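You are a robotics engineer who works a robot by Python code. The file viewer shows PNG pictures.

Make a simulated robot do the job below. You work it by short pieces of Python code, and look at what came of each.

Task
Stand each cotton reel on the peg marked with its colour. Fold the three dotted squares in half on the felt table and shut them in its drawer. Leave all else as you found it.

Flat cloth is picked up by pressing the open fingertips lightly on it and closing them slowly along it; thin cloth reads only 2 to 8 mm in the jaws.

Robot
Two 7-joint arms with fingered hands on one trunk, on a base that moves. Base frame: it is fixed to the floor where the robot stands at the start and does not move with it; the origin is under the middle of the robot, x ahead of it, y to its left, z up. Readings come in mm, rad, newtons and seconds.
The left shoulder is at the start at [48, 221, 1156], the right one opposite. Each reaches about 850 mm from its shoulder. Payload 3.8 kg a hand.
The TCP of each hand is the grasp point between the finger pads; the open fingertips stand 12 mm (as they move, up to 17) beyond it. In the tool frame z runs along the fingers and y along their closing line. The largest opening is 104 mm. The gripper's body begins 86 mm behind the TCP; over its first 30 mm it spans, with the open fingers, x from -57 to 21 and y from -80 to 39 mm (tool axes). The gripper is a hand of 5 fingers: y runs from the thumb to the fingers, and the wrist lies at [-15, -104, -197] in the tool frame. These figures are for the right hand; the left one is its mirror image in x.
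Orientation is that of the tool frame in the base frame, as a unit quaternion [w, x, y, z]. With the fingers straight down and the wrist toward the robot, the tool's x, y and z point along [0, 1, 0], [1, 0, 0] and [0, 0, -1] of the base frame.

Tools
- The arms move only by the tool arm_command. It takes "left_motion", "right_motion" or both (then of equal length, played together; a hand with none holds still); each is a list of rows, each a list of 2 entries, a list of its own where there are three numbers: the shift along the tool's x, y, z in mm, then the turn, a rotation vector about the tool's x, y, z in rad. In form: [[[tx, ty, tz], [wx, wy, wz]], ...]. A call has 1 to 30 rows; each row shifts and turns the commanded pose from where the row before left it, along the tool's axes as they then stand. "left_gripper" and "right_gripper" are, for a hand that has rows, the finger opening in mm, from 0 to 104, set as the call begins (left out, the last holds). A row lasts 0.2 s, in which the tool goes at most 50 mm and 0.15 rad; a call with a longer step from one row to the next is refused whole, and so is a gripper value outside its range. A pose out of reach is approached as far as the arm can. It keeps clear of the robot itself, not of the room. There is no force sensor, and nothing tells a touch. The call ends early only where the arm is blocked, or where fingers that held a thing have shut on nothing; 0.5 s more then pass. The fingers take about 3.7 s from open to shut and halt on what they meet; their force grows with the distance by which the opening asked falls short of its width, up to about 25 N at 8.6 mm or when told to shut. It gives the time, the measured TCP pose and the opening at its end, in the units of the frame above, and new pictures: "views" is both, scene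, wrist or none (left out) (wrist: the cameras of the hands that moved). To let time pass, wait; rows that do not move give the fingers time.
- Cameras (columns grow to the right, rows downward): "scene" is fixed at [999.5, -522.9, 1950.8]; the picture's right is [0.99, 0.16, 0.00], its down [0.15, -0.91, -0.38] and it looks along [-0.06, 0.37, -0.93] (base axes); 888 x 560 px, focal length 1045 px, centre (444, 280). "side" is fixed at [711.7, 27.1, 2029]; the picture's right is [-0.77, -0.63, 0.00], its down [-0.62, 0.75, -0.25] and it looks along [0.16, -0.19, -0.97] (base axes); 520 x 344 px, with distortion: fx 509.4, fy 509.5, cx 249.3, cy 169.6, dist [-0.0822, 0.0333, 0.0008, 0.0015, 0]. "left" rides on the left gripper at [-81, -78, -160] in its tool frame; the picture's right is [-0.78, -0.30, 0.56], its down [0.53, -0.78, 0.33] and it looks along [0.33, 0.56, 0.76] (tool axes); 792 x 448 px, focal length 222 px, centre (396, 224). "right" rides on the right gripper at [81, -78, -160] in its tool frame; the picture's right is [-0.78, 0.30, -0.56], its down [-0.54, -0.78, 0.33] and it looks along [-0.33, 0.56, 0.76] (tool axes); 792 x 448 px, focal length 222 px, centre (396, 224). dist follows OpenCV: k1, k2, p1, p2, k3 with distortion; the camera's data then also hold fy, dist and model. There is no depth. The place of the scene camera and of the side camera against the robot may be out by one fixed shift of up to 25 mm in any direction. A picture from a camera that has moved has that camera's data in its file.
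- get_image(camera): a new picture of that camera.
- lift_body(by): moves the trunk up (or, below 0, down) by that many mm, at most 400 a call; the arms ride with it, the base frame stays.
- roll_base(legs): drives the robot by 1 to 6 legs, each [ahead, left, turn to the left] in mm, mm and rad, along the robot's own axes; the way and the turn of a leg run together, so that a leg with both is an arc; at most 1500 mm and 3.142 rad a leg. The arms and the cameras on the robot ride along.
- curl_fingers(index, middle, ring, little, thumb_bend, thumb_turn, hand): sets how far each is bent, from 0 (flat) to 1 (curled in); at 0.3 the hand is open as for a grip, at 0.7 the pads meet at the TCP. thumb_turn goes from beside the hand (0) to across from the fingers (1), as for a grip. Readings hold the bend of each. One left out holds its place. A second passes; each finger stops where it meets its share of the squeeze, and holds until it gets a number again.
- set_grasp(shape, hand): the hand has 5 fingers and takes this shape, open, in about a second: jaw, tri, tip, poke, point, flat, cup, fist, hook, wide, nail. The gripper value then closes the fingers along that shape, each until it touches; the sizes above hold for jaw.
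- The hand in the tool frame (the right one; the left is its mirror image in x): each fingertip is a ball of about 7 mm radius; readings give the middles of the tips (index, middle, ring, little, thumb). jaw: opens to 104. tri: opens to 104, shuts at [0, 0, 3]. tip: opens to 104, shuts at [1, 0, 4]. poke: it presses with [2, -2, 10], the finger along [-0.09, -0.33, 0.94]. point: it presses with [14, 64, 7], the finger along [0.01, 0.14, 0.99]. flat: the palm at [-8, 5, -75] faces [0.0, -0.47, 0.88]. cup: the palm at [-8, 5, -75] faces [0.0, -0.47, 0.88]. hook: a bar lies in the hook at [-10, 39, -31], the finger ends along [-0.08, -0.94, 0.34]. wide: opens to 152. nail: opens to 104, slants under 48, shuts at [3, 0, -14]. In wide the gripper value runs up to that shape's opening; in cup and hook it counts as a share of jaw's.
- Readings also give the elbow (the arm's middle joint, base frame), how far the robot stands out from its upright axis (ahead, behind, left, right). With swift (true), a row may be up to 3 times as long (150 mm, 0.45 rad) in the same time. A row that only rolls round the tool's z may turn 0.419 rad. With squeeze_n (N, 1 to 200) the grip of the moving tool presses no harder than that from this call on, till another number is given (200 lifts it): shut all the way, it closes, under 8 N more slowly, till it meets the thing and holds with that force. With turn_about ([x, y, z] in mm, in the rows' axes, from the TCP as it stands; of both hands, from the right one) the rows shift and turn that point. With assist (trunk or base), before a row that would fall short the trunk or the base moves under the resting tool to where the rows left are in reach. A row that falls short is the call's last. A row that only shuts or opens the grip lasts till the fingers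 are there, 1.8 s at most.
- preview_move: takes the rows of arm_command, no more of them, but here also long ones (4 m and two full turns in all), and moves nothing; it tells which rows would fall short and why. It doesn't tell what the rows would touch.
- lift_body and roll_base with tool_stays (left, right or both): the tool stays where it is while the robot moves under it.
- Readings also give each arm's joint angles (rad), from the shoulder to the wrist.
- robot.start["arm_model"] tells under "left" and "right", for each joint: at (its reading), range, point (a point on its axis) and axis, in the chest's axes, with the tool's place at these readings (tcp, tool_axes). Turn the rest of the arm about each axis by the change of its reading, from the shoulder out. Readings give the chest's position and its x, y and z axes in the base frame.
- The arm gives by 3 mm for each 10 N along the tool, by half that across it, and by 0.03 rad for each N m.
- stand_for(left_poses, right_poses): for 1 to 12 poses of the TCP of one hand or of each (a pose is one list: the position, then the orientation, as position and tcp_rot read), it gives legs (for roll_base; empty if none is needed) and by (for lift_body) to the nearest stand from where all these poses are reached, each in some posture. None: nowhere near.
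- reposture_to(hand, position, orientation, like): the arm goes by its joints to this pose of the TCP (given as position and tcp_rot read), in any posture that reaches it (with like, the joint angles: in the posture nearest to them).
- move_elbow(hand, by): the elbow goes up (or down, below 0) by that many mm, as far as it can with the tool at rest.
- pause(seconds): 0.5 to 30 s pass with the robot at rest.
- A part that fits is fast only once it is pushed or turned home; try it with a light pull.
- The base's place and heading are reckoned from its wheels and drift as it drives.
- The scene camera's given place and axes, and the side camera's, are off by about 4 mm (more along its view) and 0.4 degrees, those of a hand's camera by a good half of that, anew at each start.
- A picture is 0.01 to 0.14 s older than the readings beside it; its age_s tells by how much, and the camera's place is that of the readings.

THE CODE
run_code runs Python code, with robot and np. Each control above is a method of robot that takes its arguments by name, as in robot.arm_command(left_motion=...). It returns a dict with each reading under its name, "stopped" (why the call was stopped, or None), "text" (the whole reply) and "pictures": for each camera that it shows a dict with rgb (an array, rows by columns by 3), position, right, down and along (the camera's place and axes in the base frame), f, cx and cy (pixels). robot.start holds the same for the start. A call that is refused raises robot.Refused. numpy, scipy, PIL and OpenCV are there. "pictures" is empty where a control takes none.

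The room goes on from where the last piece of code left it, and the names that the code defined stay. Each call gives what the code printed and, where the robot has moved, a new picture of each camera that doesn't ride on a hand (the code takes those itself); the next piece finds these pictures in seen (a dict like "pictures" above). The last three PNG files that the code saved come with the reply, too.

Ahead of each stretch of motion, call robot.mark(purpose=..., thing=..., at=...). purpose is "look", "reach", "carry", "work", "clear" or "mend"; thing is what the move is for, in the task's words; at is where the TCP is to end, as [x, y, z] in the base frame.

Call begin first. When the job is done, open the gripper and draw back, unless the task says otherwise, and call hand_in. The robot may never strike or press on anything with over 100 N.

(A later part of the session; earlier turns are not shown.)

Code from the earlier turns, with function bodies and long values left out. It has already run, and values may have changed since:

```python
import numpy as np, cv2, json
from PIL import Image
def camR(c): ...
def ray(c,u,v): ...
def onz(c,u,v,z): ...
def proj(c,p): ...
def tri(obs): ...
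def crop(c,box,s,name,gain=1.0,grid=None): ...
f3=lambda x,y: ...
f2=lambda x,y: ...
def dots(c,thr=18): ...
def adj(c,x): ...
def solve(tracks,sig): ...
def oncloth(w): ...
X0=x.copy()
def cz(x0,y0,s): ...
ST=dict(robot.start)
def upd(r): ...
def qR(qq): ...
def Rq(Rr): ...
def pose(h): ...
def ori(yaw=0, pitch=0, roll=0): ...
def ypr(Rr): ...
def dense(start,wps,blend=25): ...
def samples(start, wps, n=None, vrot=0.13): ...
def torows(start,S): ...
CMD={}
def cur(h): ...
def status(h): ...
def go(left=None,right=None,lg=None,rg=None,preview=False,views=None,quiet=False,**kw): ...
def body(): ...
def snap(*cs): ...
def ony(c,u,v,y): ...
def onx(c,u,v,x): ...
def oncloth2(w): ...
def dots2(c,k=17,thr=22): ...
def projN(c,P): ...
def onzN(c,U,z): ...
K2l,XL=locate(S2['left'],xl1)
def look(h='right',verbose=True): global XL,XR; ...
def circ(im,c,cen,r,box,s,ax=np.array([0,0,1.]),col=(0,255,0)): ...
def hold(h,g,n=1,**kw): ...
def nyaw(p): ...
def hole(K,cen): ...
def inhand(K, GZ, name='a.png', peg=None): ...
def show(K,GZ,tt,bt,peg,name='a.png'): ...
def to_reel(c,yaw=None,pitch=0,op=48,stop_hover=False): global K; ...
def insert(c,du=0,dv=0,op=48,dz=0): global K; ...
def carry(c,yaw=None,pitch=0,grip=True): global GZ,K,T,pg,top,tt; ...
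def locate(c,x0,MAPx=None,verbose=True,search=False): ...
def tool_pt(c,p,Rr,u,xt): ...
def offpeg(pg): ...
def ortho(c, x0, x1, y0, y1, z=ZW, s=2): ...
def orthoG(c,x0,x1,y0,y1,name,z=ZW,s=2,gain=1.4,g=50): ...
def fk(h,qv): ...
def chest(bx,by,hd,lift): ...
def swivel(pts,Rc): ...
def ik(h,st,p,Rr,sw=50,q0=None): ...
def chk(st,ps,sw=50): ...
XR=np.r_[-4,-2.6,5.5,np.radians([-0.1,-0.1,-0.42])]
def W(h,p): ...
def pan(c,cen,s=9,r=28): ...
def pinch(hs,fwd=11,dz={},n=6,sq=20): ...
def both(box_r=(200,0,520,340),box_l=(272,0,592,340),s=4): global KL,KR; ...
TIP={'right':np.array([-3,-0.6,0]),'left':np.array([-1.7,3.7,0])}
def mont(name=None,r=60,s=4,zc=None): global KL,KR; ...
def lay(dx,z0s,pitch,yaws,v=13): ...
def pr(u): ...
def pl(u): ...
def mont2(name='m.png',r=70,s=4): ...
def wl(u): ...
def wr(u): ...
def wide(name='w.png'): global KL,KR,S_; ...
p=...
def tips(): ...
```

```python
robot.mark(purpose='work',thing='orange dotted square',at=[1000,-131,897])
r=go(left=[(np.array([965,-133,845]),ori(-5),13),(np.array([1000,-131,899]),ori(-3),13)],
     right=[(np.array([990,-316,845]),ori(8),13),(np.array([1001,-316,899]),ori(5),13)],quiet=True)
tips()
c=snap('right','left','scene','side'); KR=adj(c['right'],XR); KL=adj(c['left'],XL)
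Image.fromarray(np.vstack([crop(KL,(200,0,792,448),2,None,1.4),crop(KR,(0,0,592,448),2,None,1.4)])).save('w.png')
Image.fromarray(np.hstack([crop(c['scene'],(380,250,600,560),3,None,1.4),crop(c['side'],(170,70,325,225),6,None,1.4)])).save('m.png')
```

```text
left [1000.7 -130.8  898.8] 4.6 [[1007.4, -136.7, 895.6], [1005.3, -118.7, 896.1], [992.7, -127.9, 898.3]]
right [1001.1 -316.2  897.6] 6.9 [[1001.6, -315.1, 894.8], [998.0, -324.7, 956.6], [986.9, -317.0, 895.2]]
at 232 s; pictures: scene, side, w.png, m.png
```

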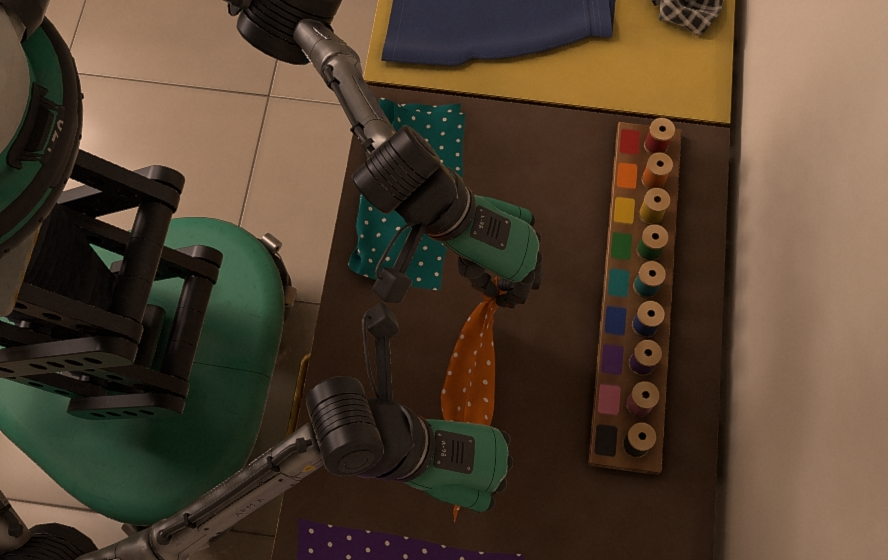

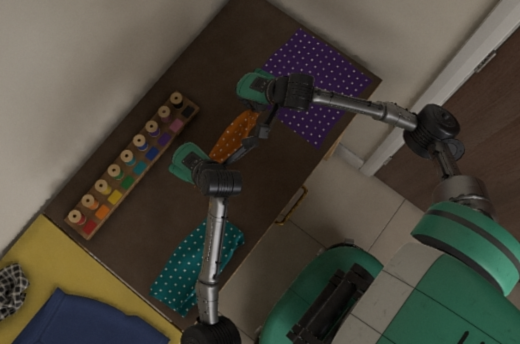

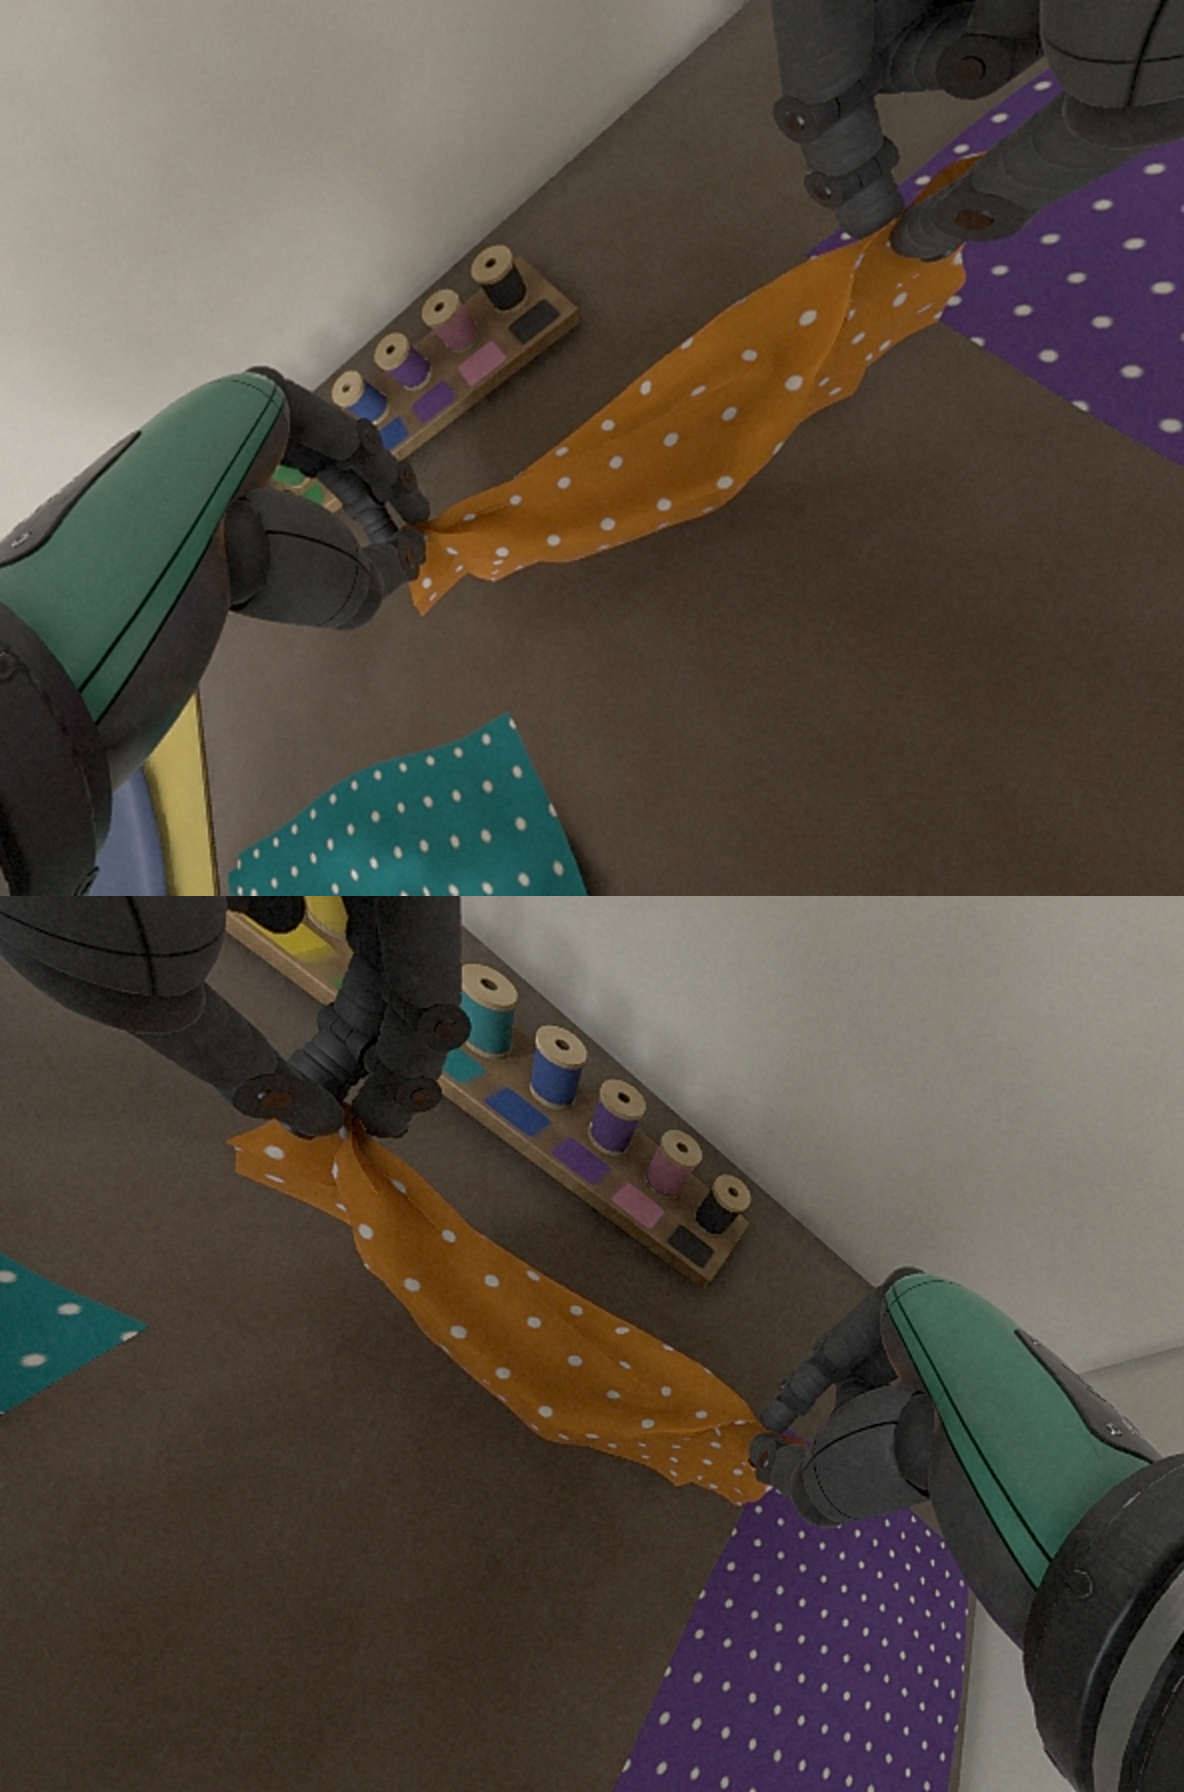

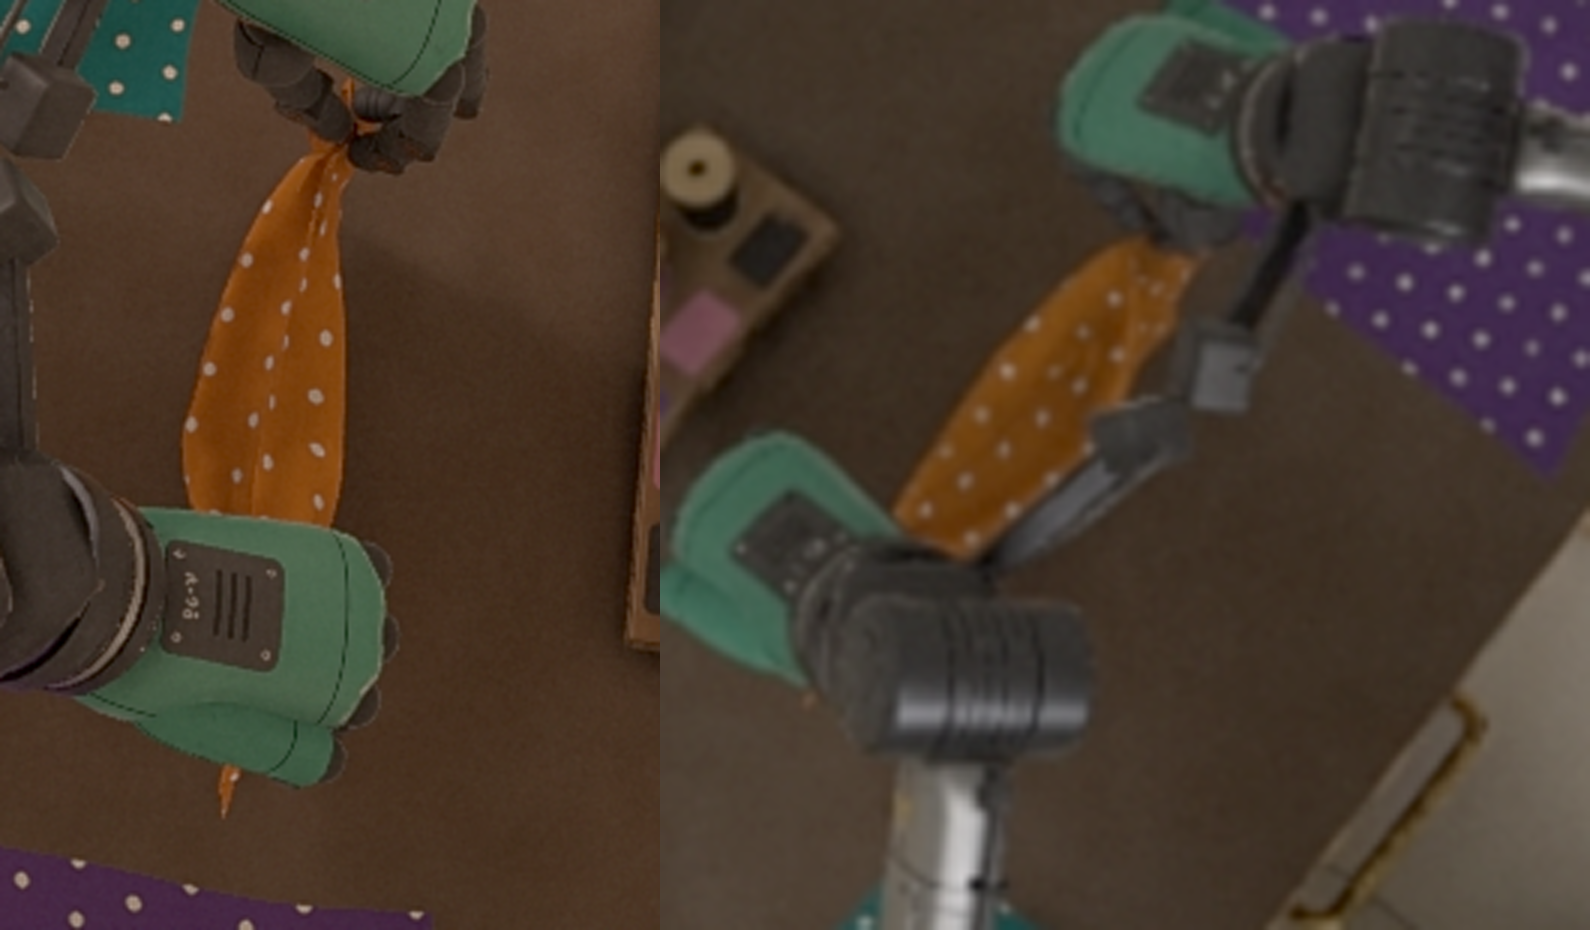

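```python
robot.mark(purpose='work',thing='orange dotted square',at=[840,-129,780])
w=lay(-160,[(0.10,874,.1),(0.36,848,.3),(0.68,814,.7),(0.88,790,.9),(1,780,1)],22,{'left':-3,'right':5})
w['left']=[(p+[0,2,0],R,v) for p,R,v in w['left']]; w['right']=[(p+[0,-2,0],R,v) for p,R,v in w['right']]
r=go(**w,quiet=True); tips()
c=snap('right','left','scene','side'); KR=adj(c['right'],XR); KL=adj(c['left'],XL); S_=adj(c['scene'],X0[0:6]); D_=adj(c['side'],X0[6:12])
Image.fromarray(np.vstack([crop(KL,(200,0,792,400),2,None,1.4),crop(KR,(0,0,592,400),2,None,1.4)])).save('w.png')
Image.fromarray(np.vstack([orthoG(S_,780,1050,-400,-60,None,s=3,g=20),orthoG(D_,780,1050,-400,-60,None,s=3,g=20)])).save('m.png')
```

```text
left [ 840.2 -128.8  780.5] 4.6 [[847.5, -134.7, 780.8], [845.3, -116.7, 780.4], [832.9, -126.0, 777.7]]
right [ 840.7 -317.5  779.1] 3.5 [[842.0, -316.4, 777.8], [815.3, -326.4, 833.6], [829.6, -319.6, 772.7]]
at 236 s; pictures: scene, side, w.png, m.png
```

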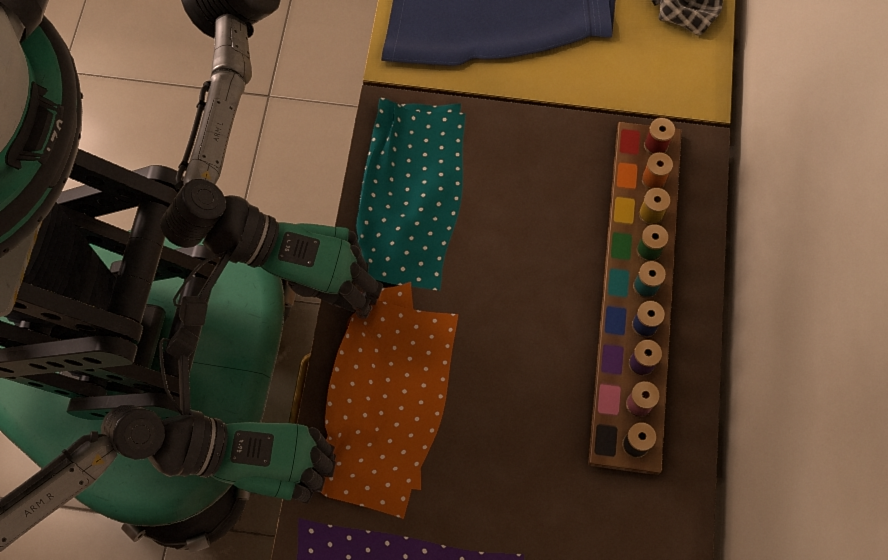

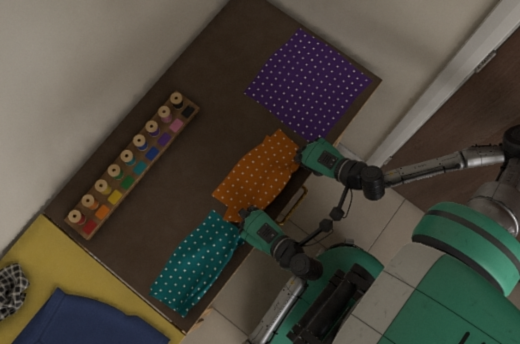

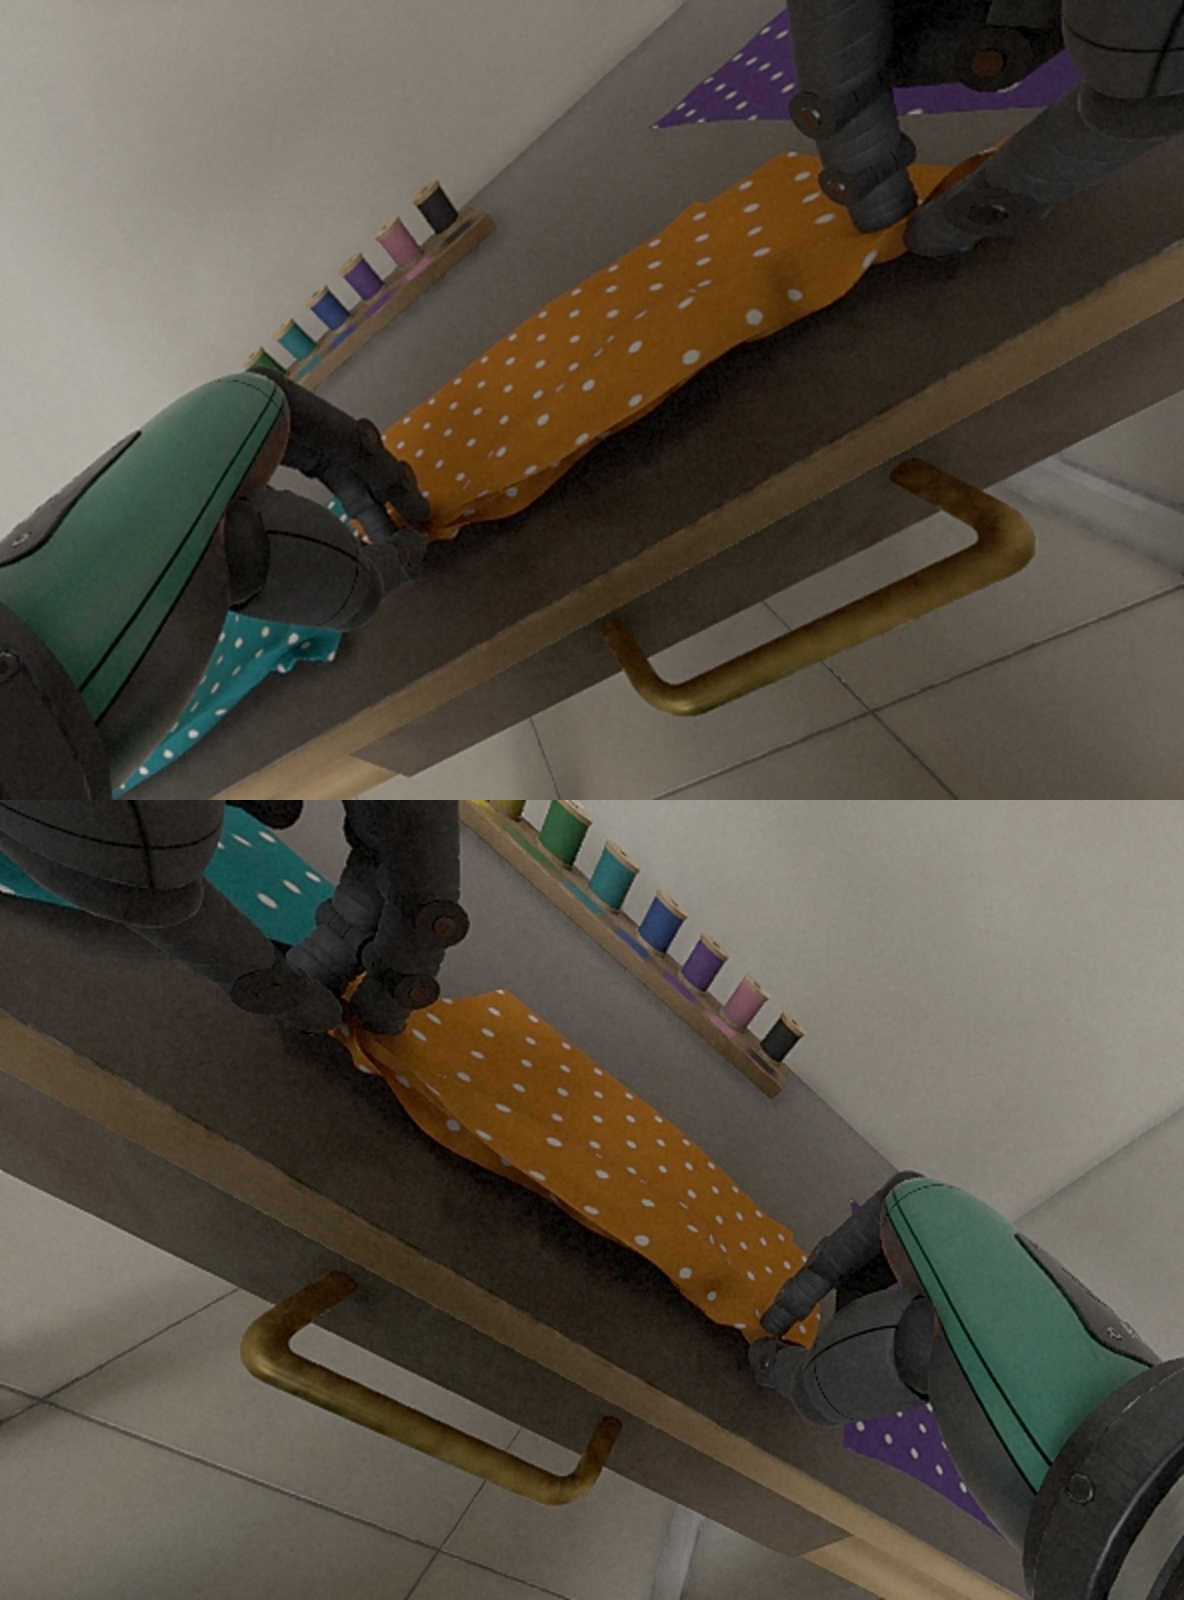

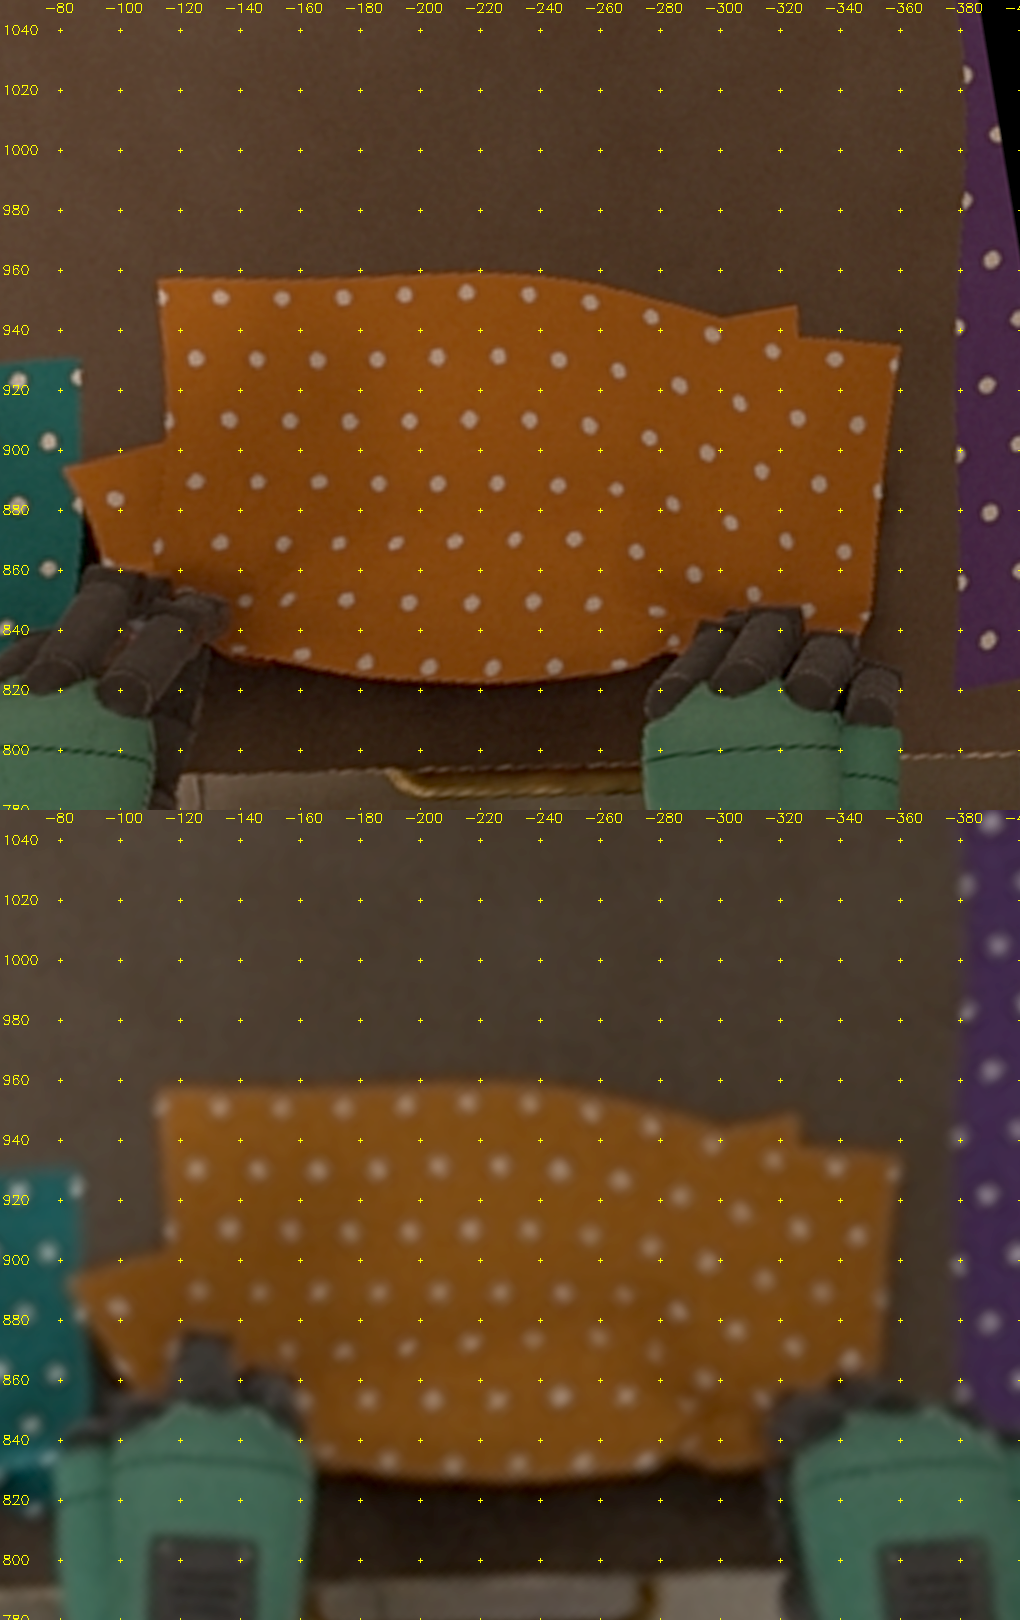

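```python
Image.fromarray(np.vstack([crop(KR,(110,60,290,200),7,None,1.9),crop(KL,(350,200,530,310),7,None,1.9)])).save('m2.png')
Image.fromarray(np.hstack([crop(c['scene'],(320,265,440,365),7,None,1.6),crop(c['side'],(205,185,275,235),14,None,1.6)[:700,:800]])).save('m3.png')
```

```text
at 236 s; pictures: m2.png, m3.png
```

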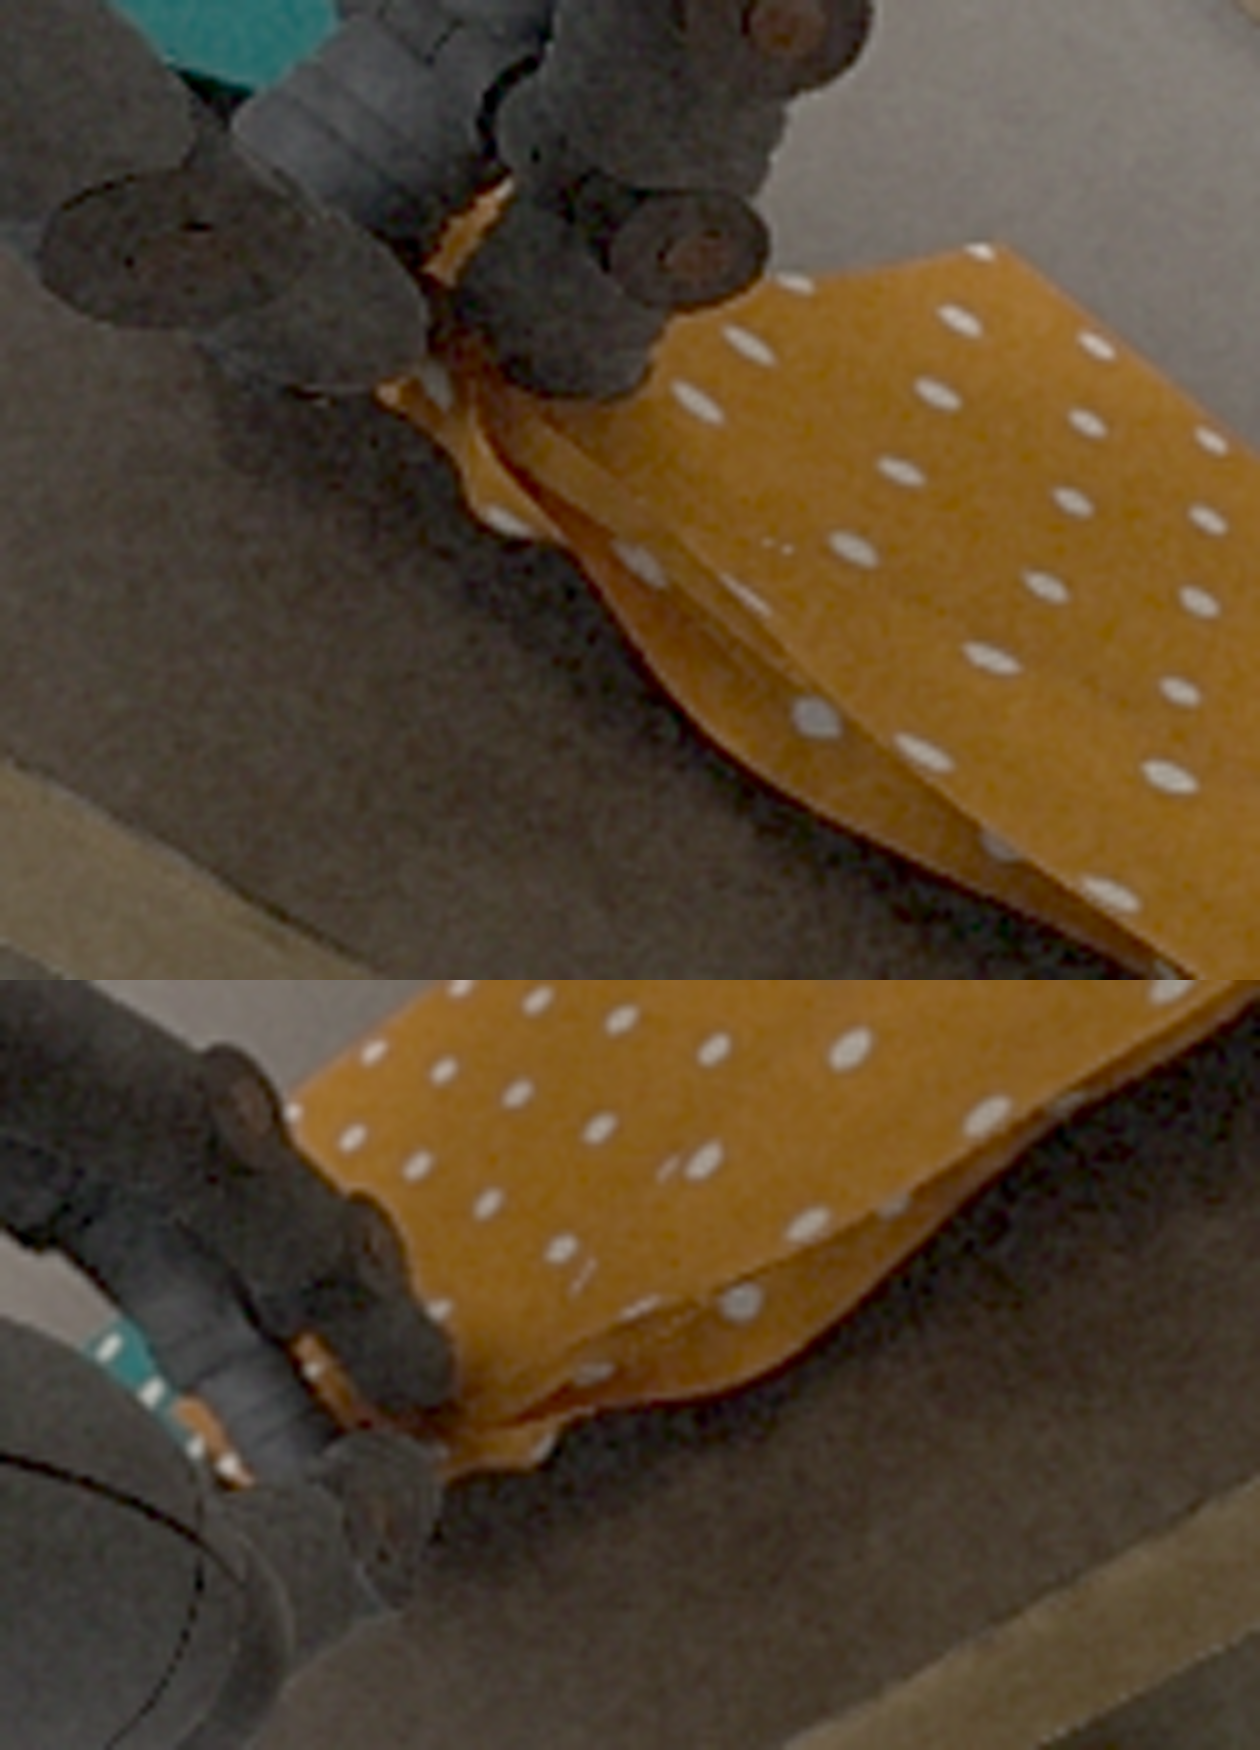

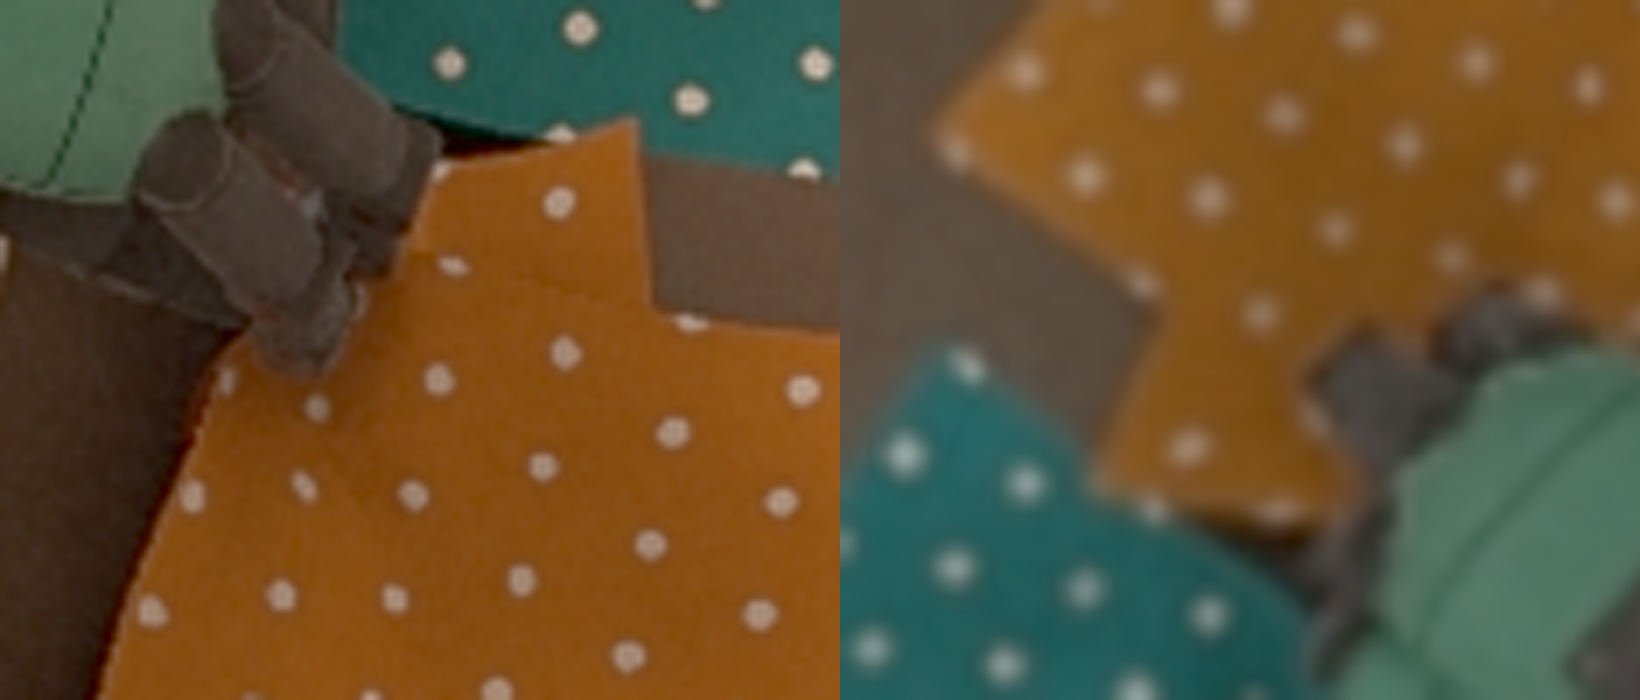

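```python
robot.mark(purpose='mend',thing='orange dotted square',at=[836,-134,783])
r=go(left=[(np.array([838,-130,778]),ori(-3,14),2),(np.array([836,-134,784]),ori(-3,2),2)],lg=44,quiet=True); tips()
def four():
    global KR,KL,S_,D_,c
    c=snap('right','left','scene','side'); KR=adj(c['right'],XR); KL=adj(c['left'],XL); S_=adj(c['scene'],X0[0:6]); D_=adj(c['side'],X0[6:12])
four()
Image.fromarray(np.vstack([crop(KR,(110,60,290,200),7,None,1.9),crop(KL,(350,190,530,320),7,None,1.9)])).save('m2.png')
Image.fromarray(np.vstack([orthoG(S_,780,1000,-400,-60,None,s=3,g=20),orthoG(KL,780,1000,-400,-60,None,s=3,g=20,z=764)])).save('m.png')
```

```text
left [ 836.5 -134.   784.3] 43.7 [[863.8, -140.7, 781.0], [864.7, -122.7, 781.4], [805.1, -128.7, 780.3]]
right [ 841.1 -317.8  778.8] 3.5 [[842.4, -316.7, 777.5], [815.9, -326.6, 833.4], [830.0, -319.9, 772.4]]
at 237 s; pictures: scene, side, m2.png, m.png
```

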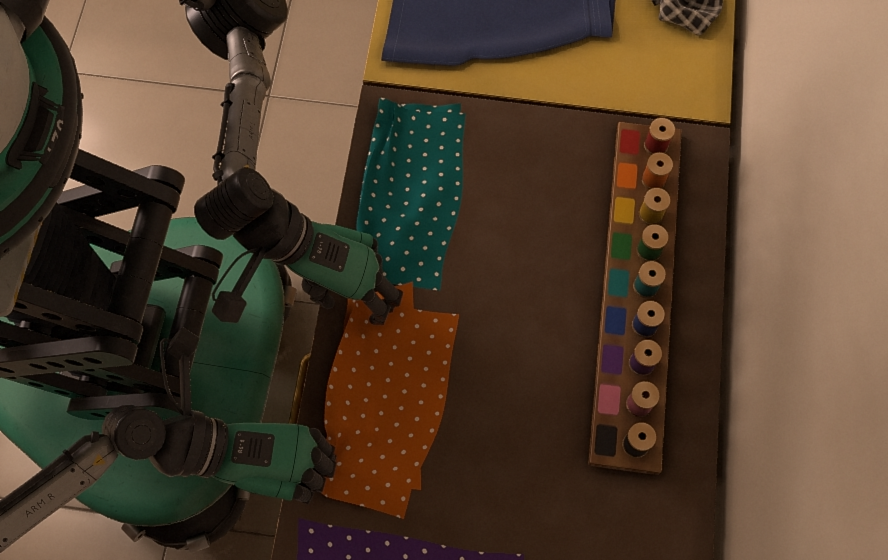

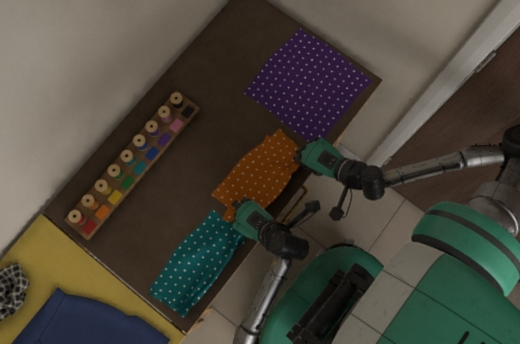

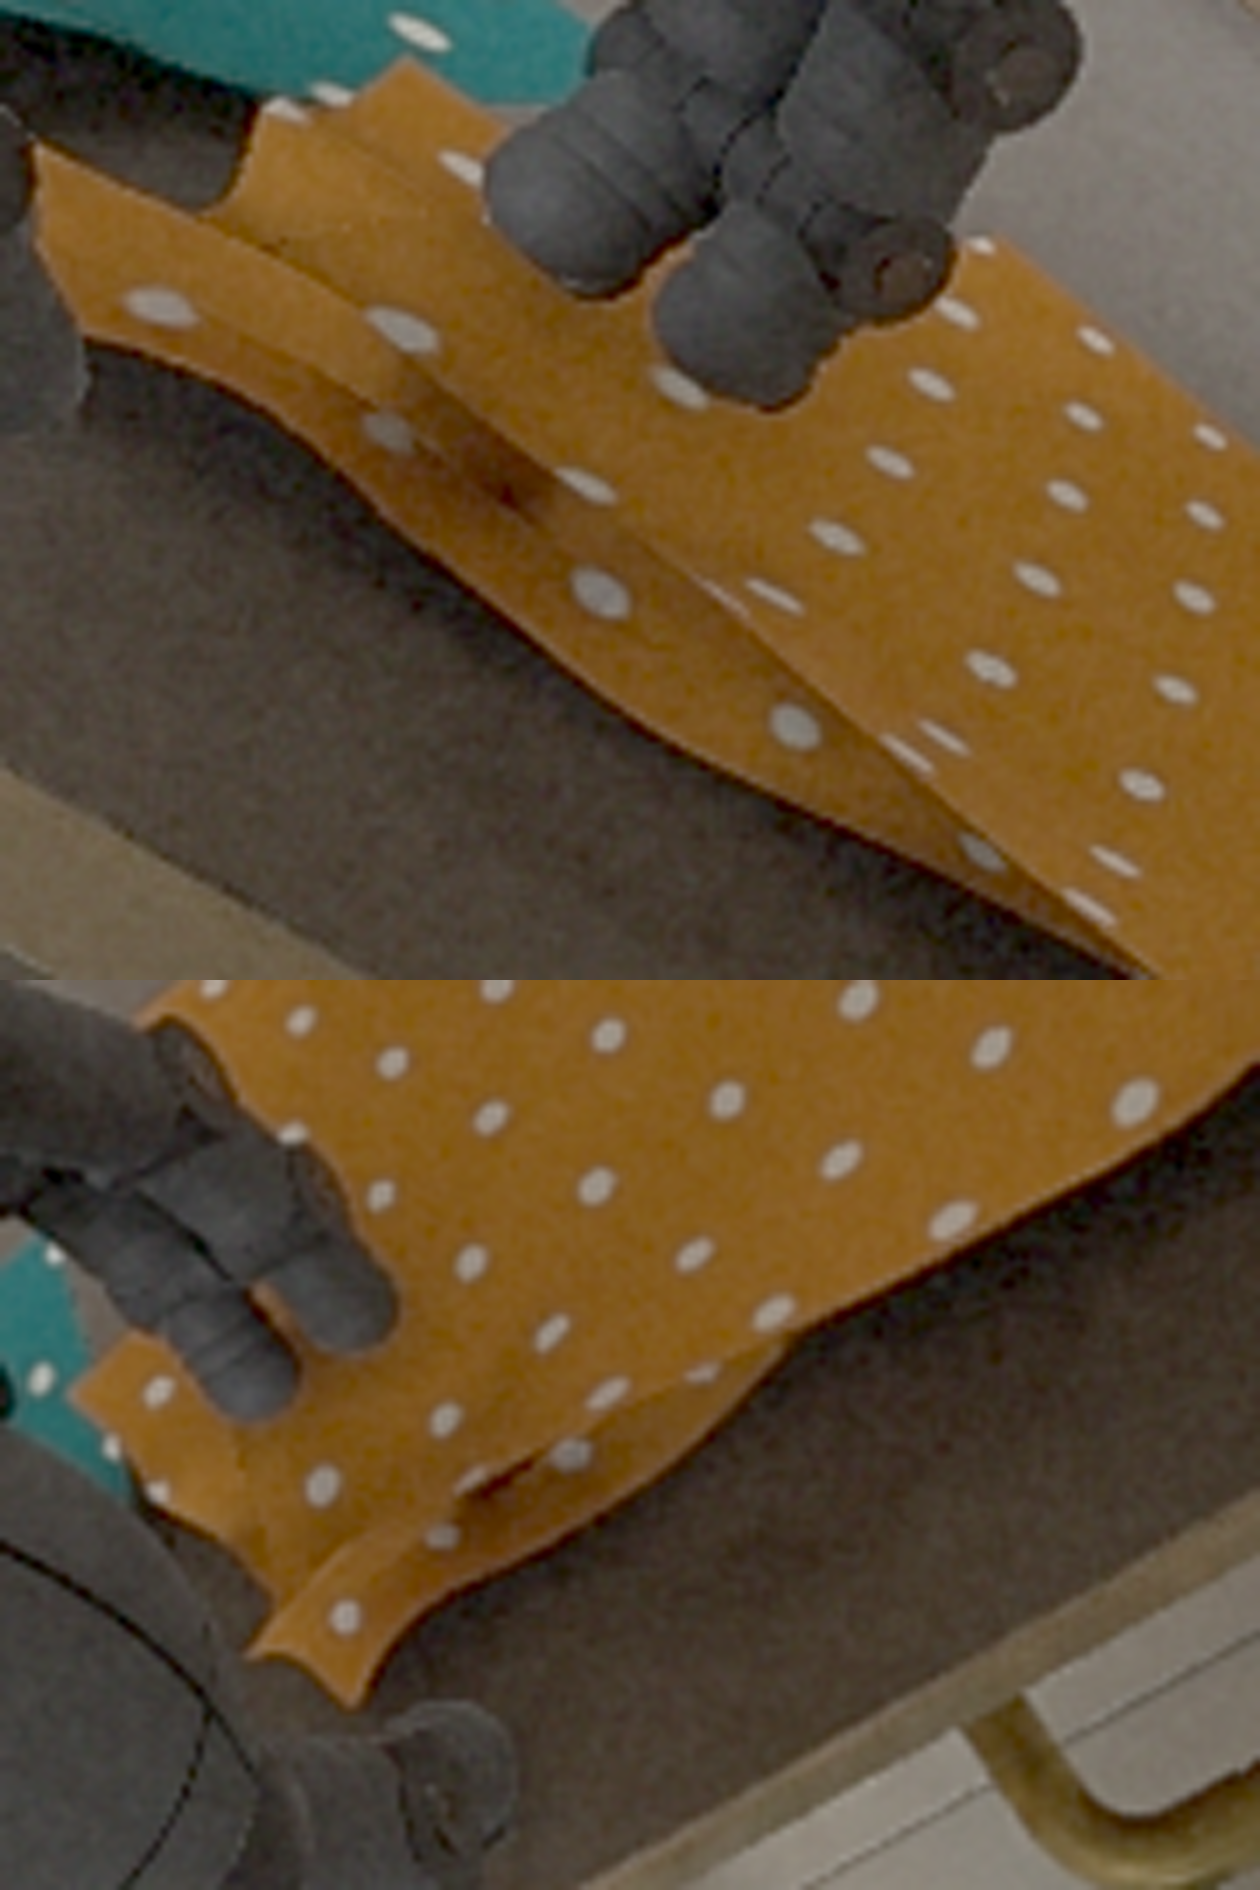

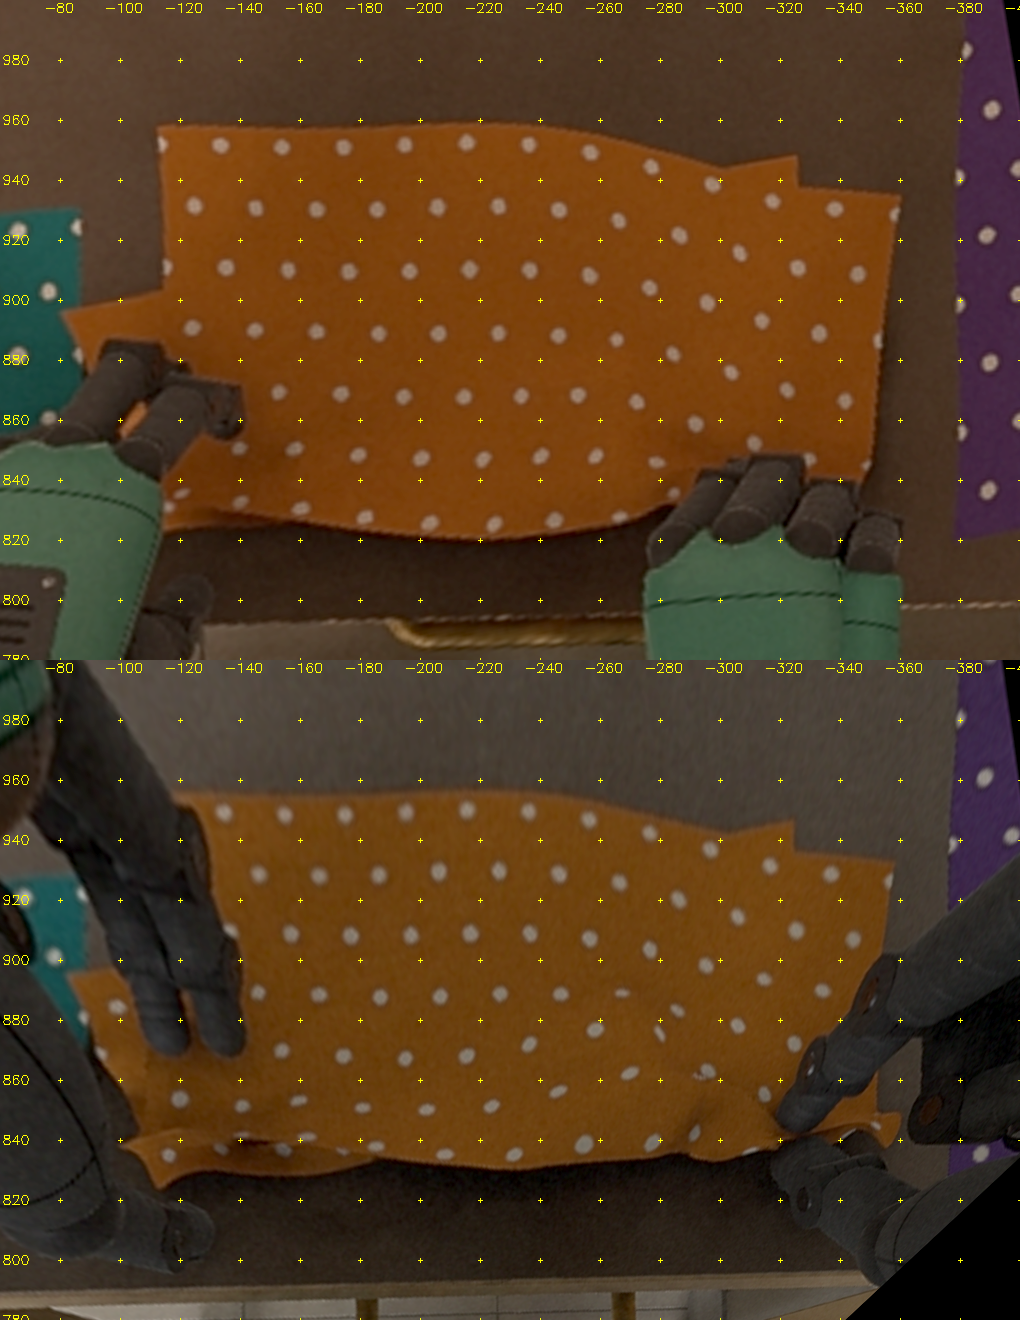

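```python
r=go(left=[(np.array([849,-134.7,785]),ori(-3,0.5),3.5),(np.array([850,-134.7,777]),None,5),(np.array([850,-134.7,772]),None,3)],lg=26,quiet=True); tips()
four()
Image.fromarray(np.vstack([crop(KR,(110,60,290,200),7,None,1.9),crop(KL,(350,190,530,320),7,None,1.9)])).save('m2.png')
```

```text
left [ 850.7 -133.8  772.1] 27.4 [[869.2, -140.0, 767.7], [869.0, -121.9, 767.9], [828.1, -128.5, 769.4]]
right [ 841.1 -317.7  779. ] 3.5 [[842.4, -316.6, 777.7], [815.9, -326.5, 833.6], [830.0, -319.8, 772.6]]
at 239 s; pictures: scene, side, m2.png
```

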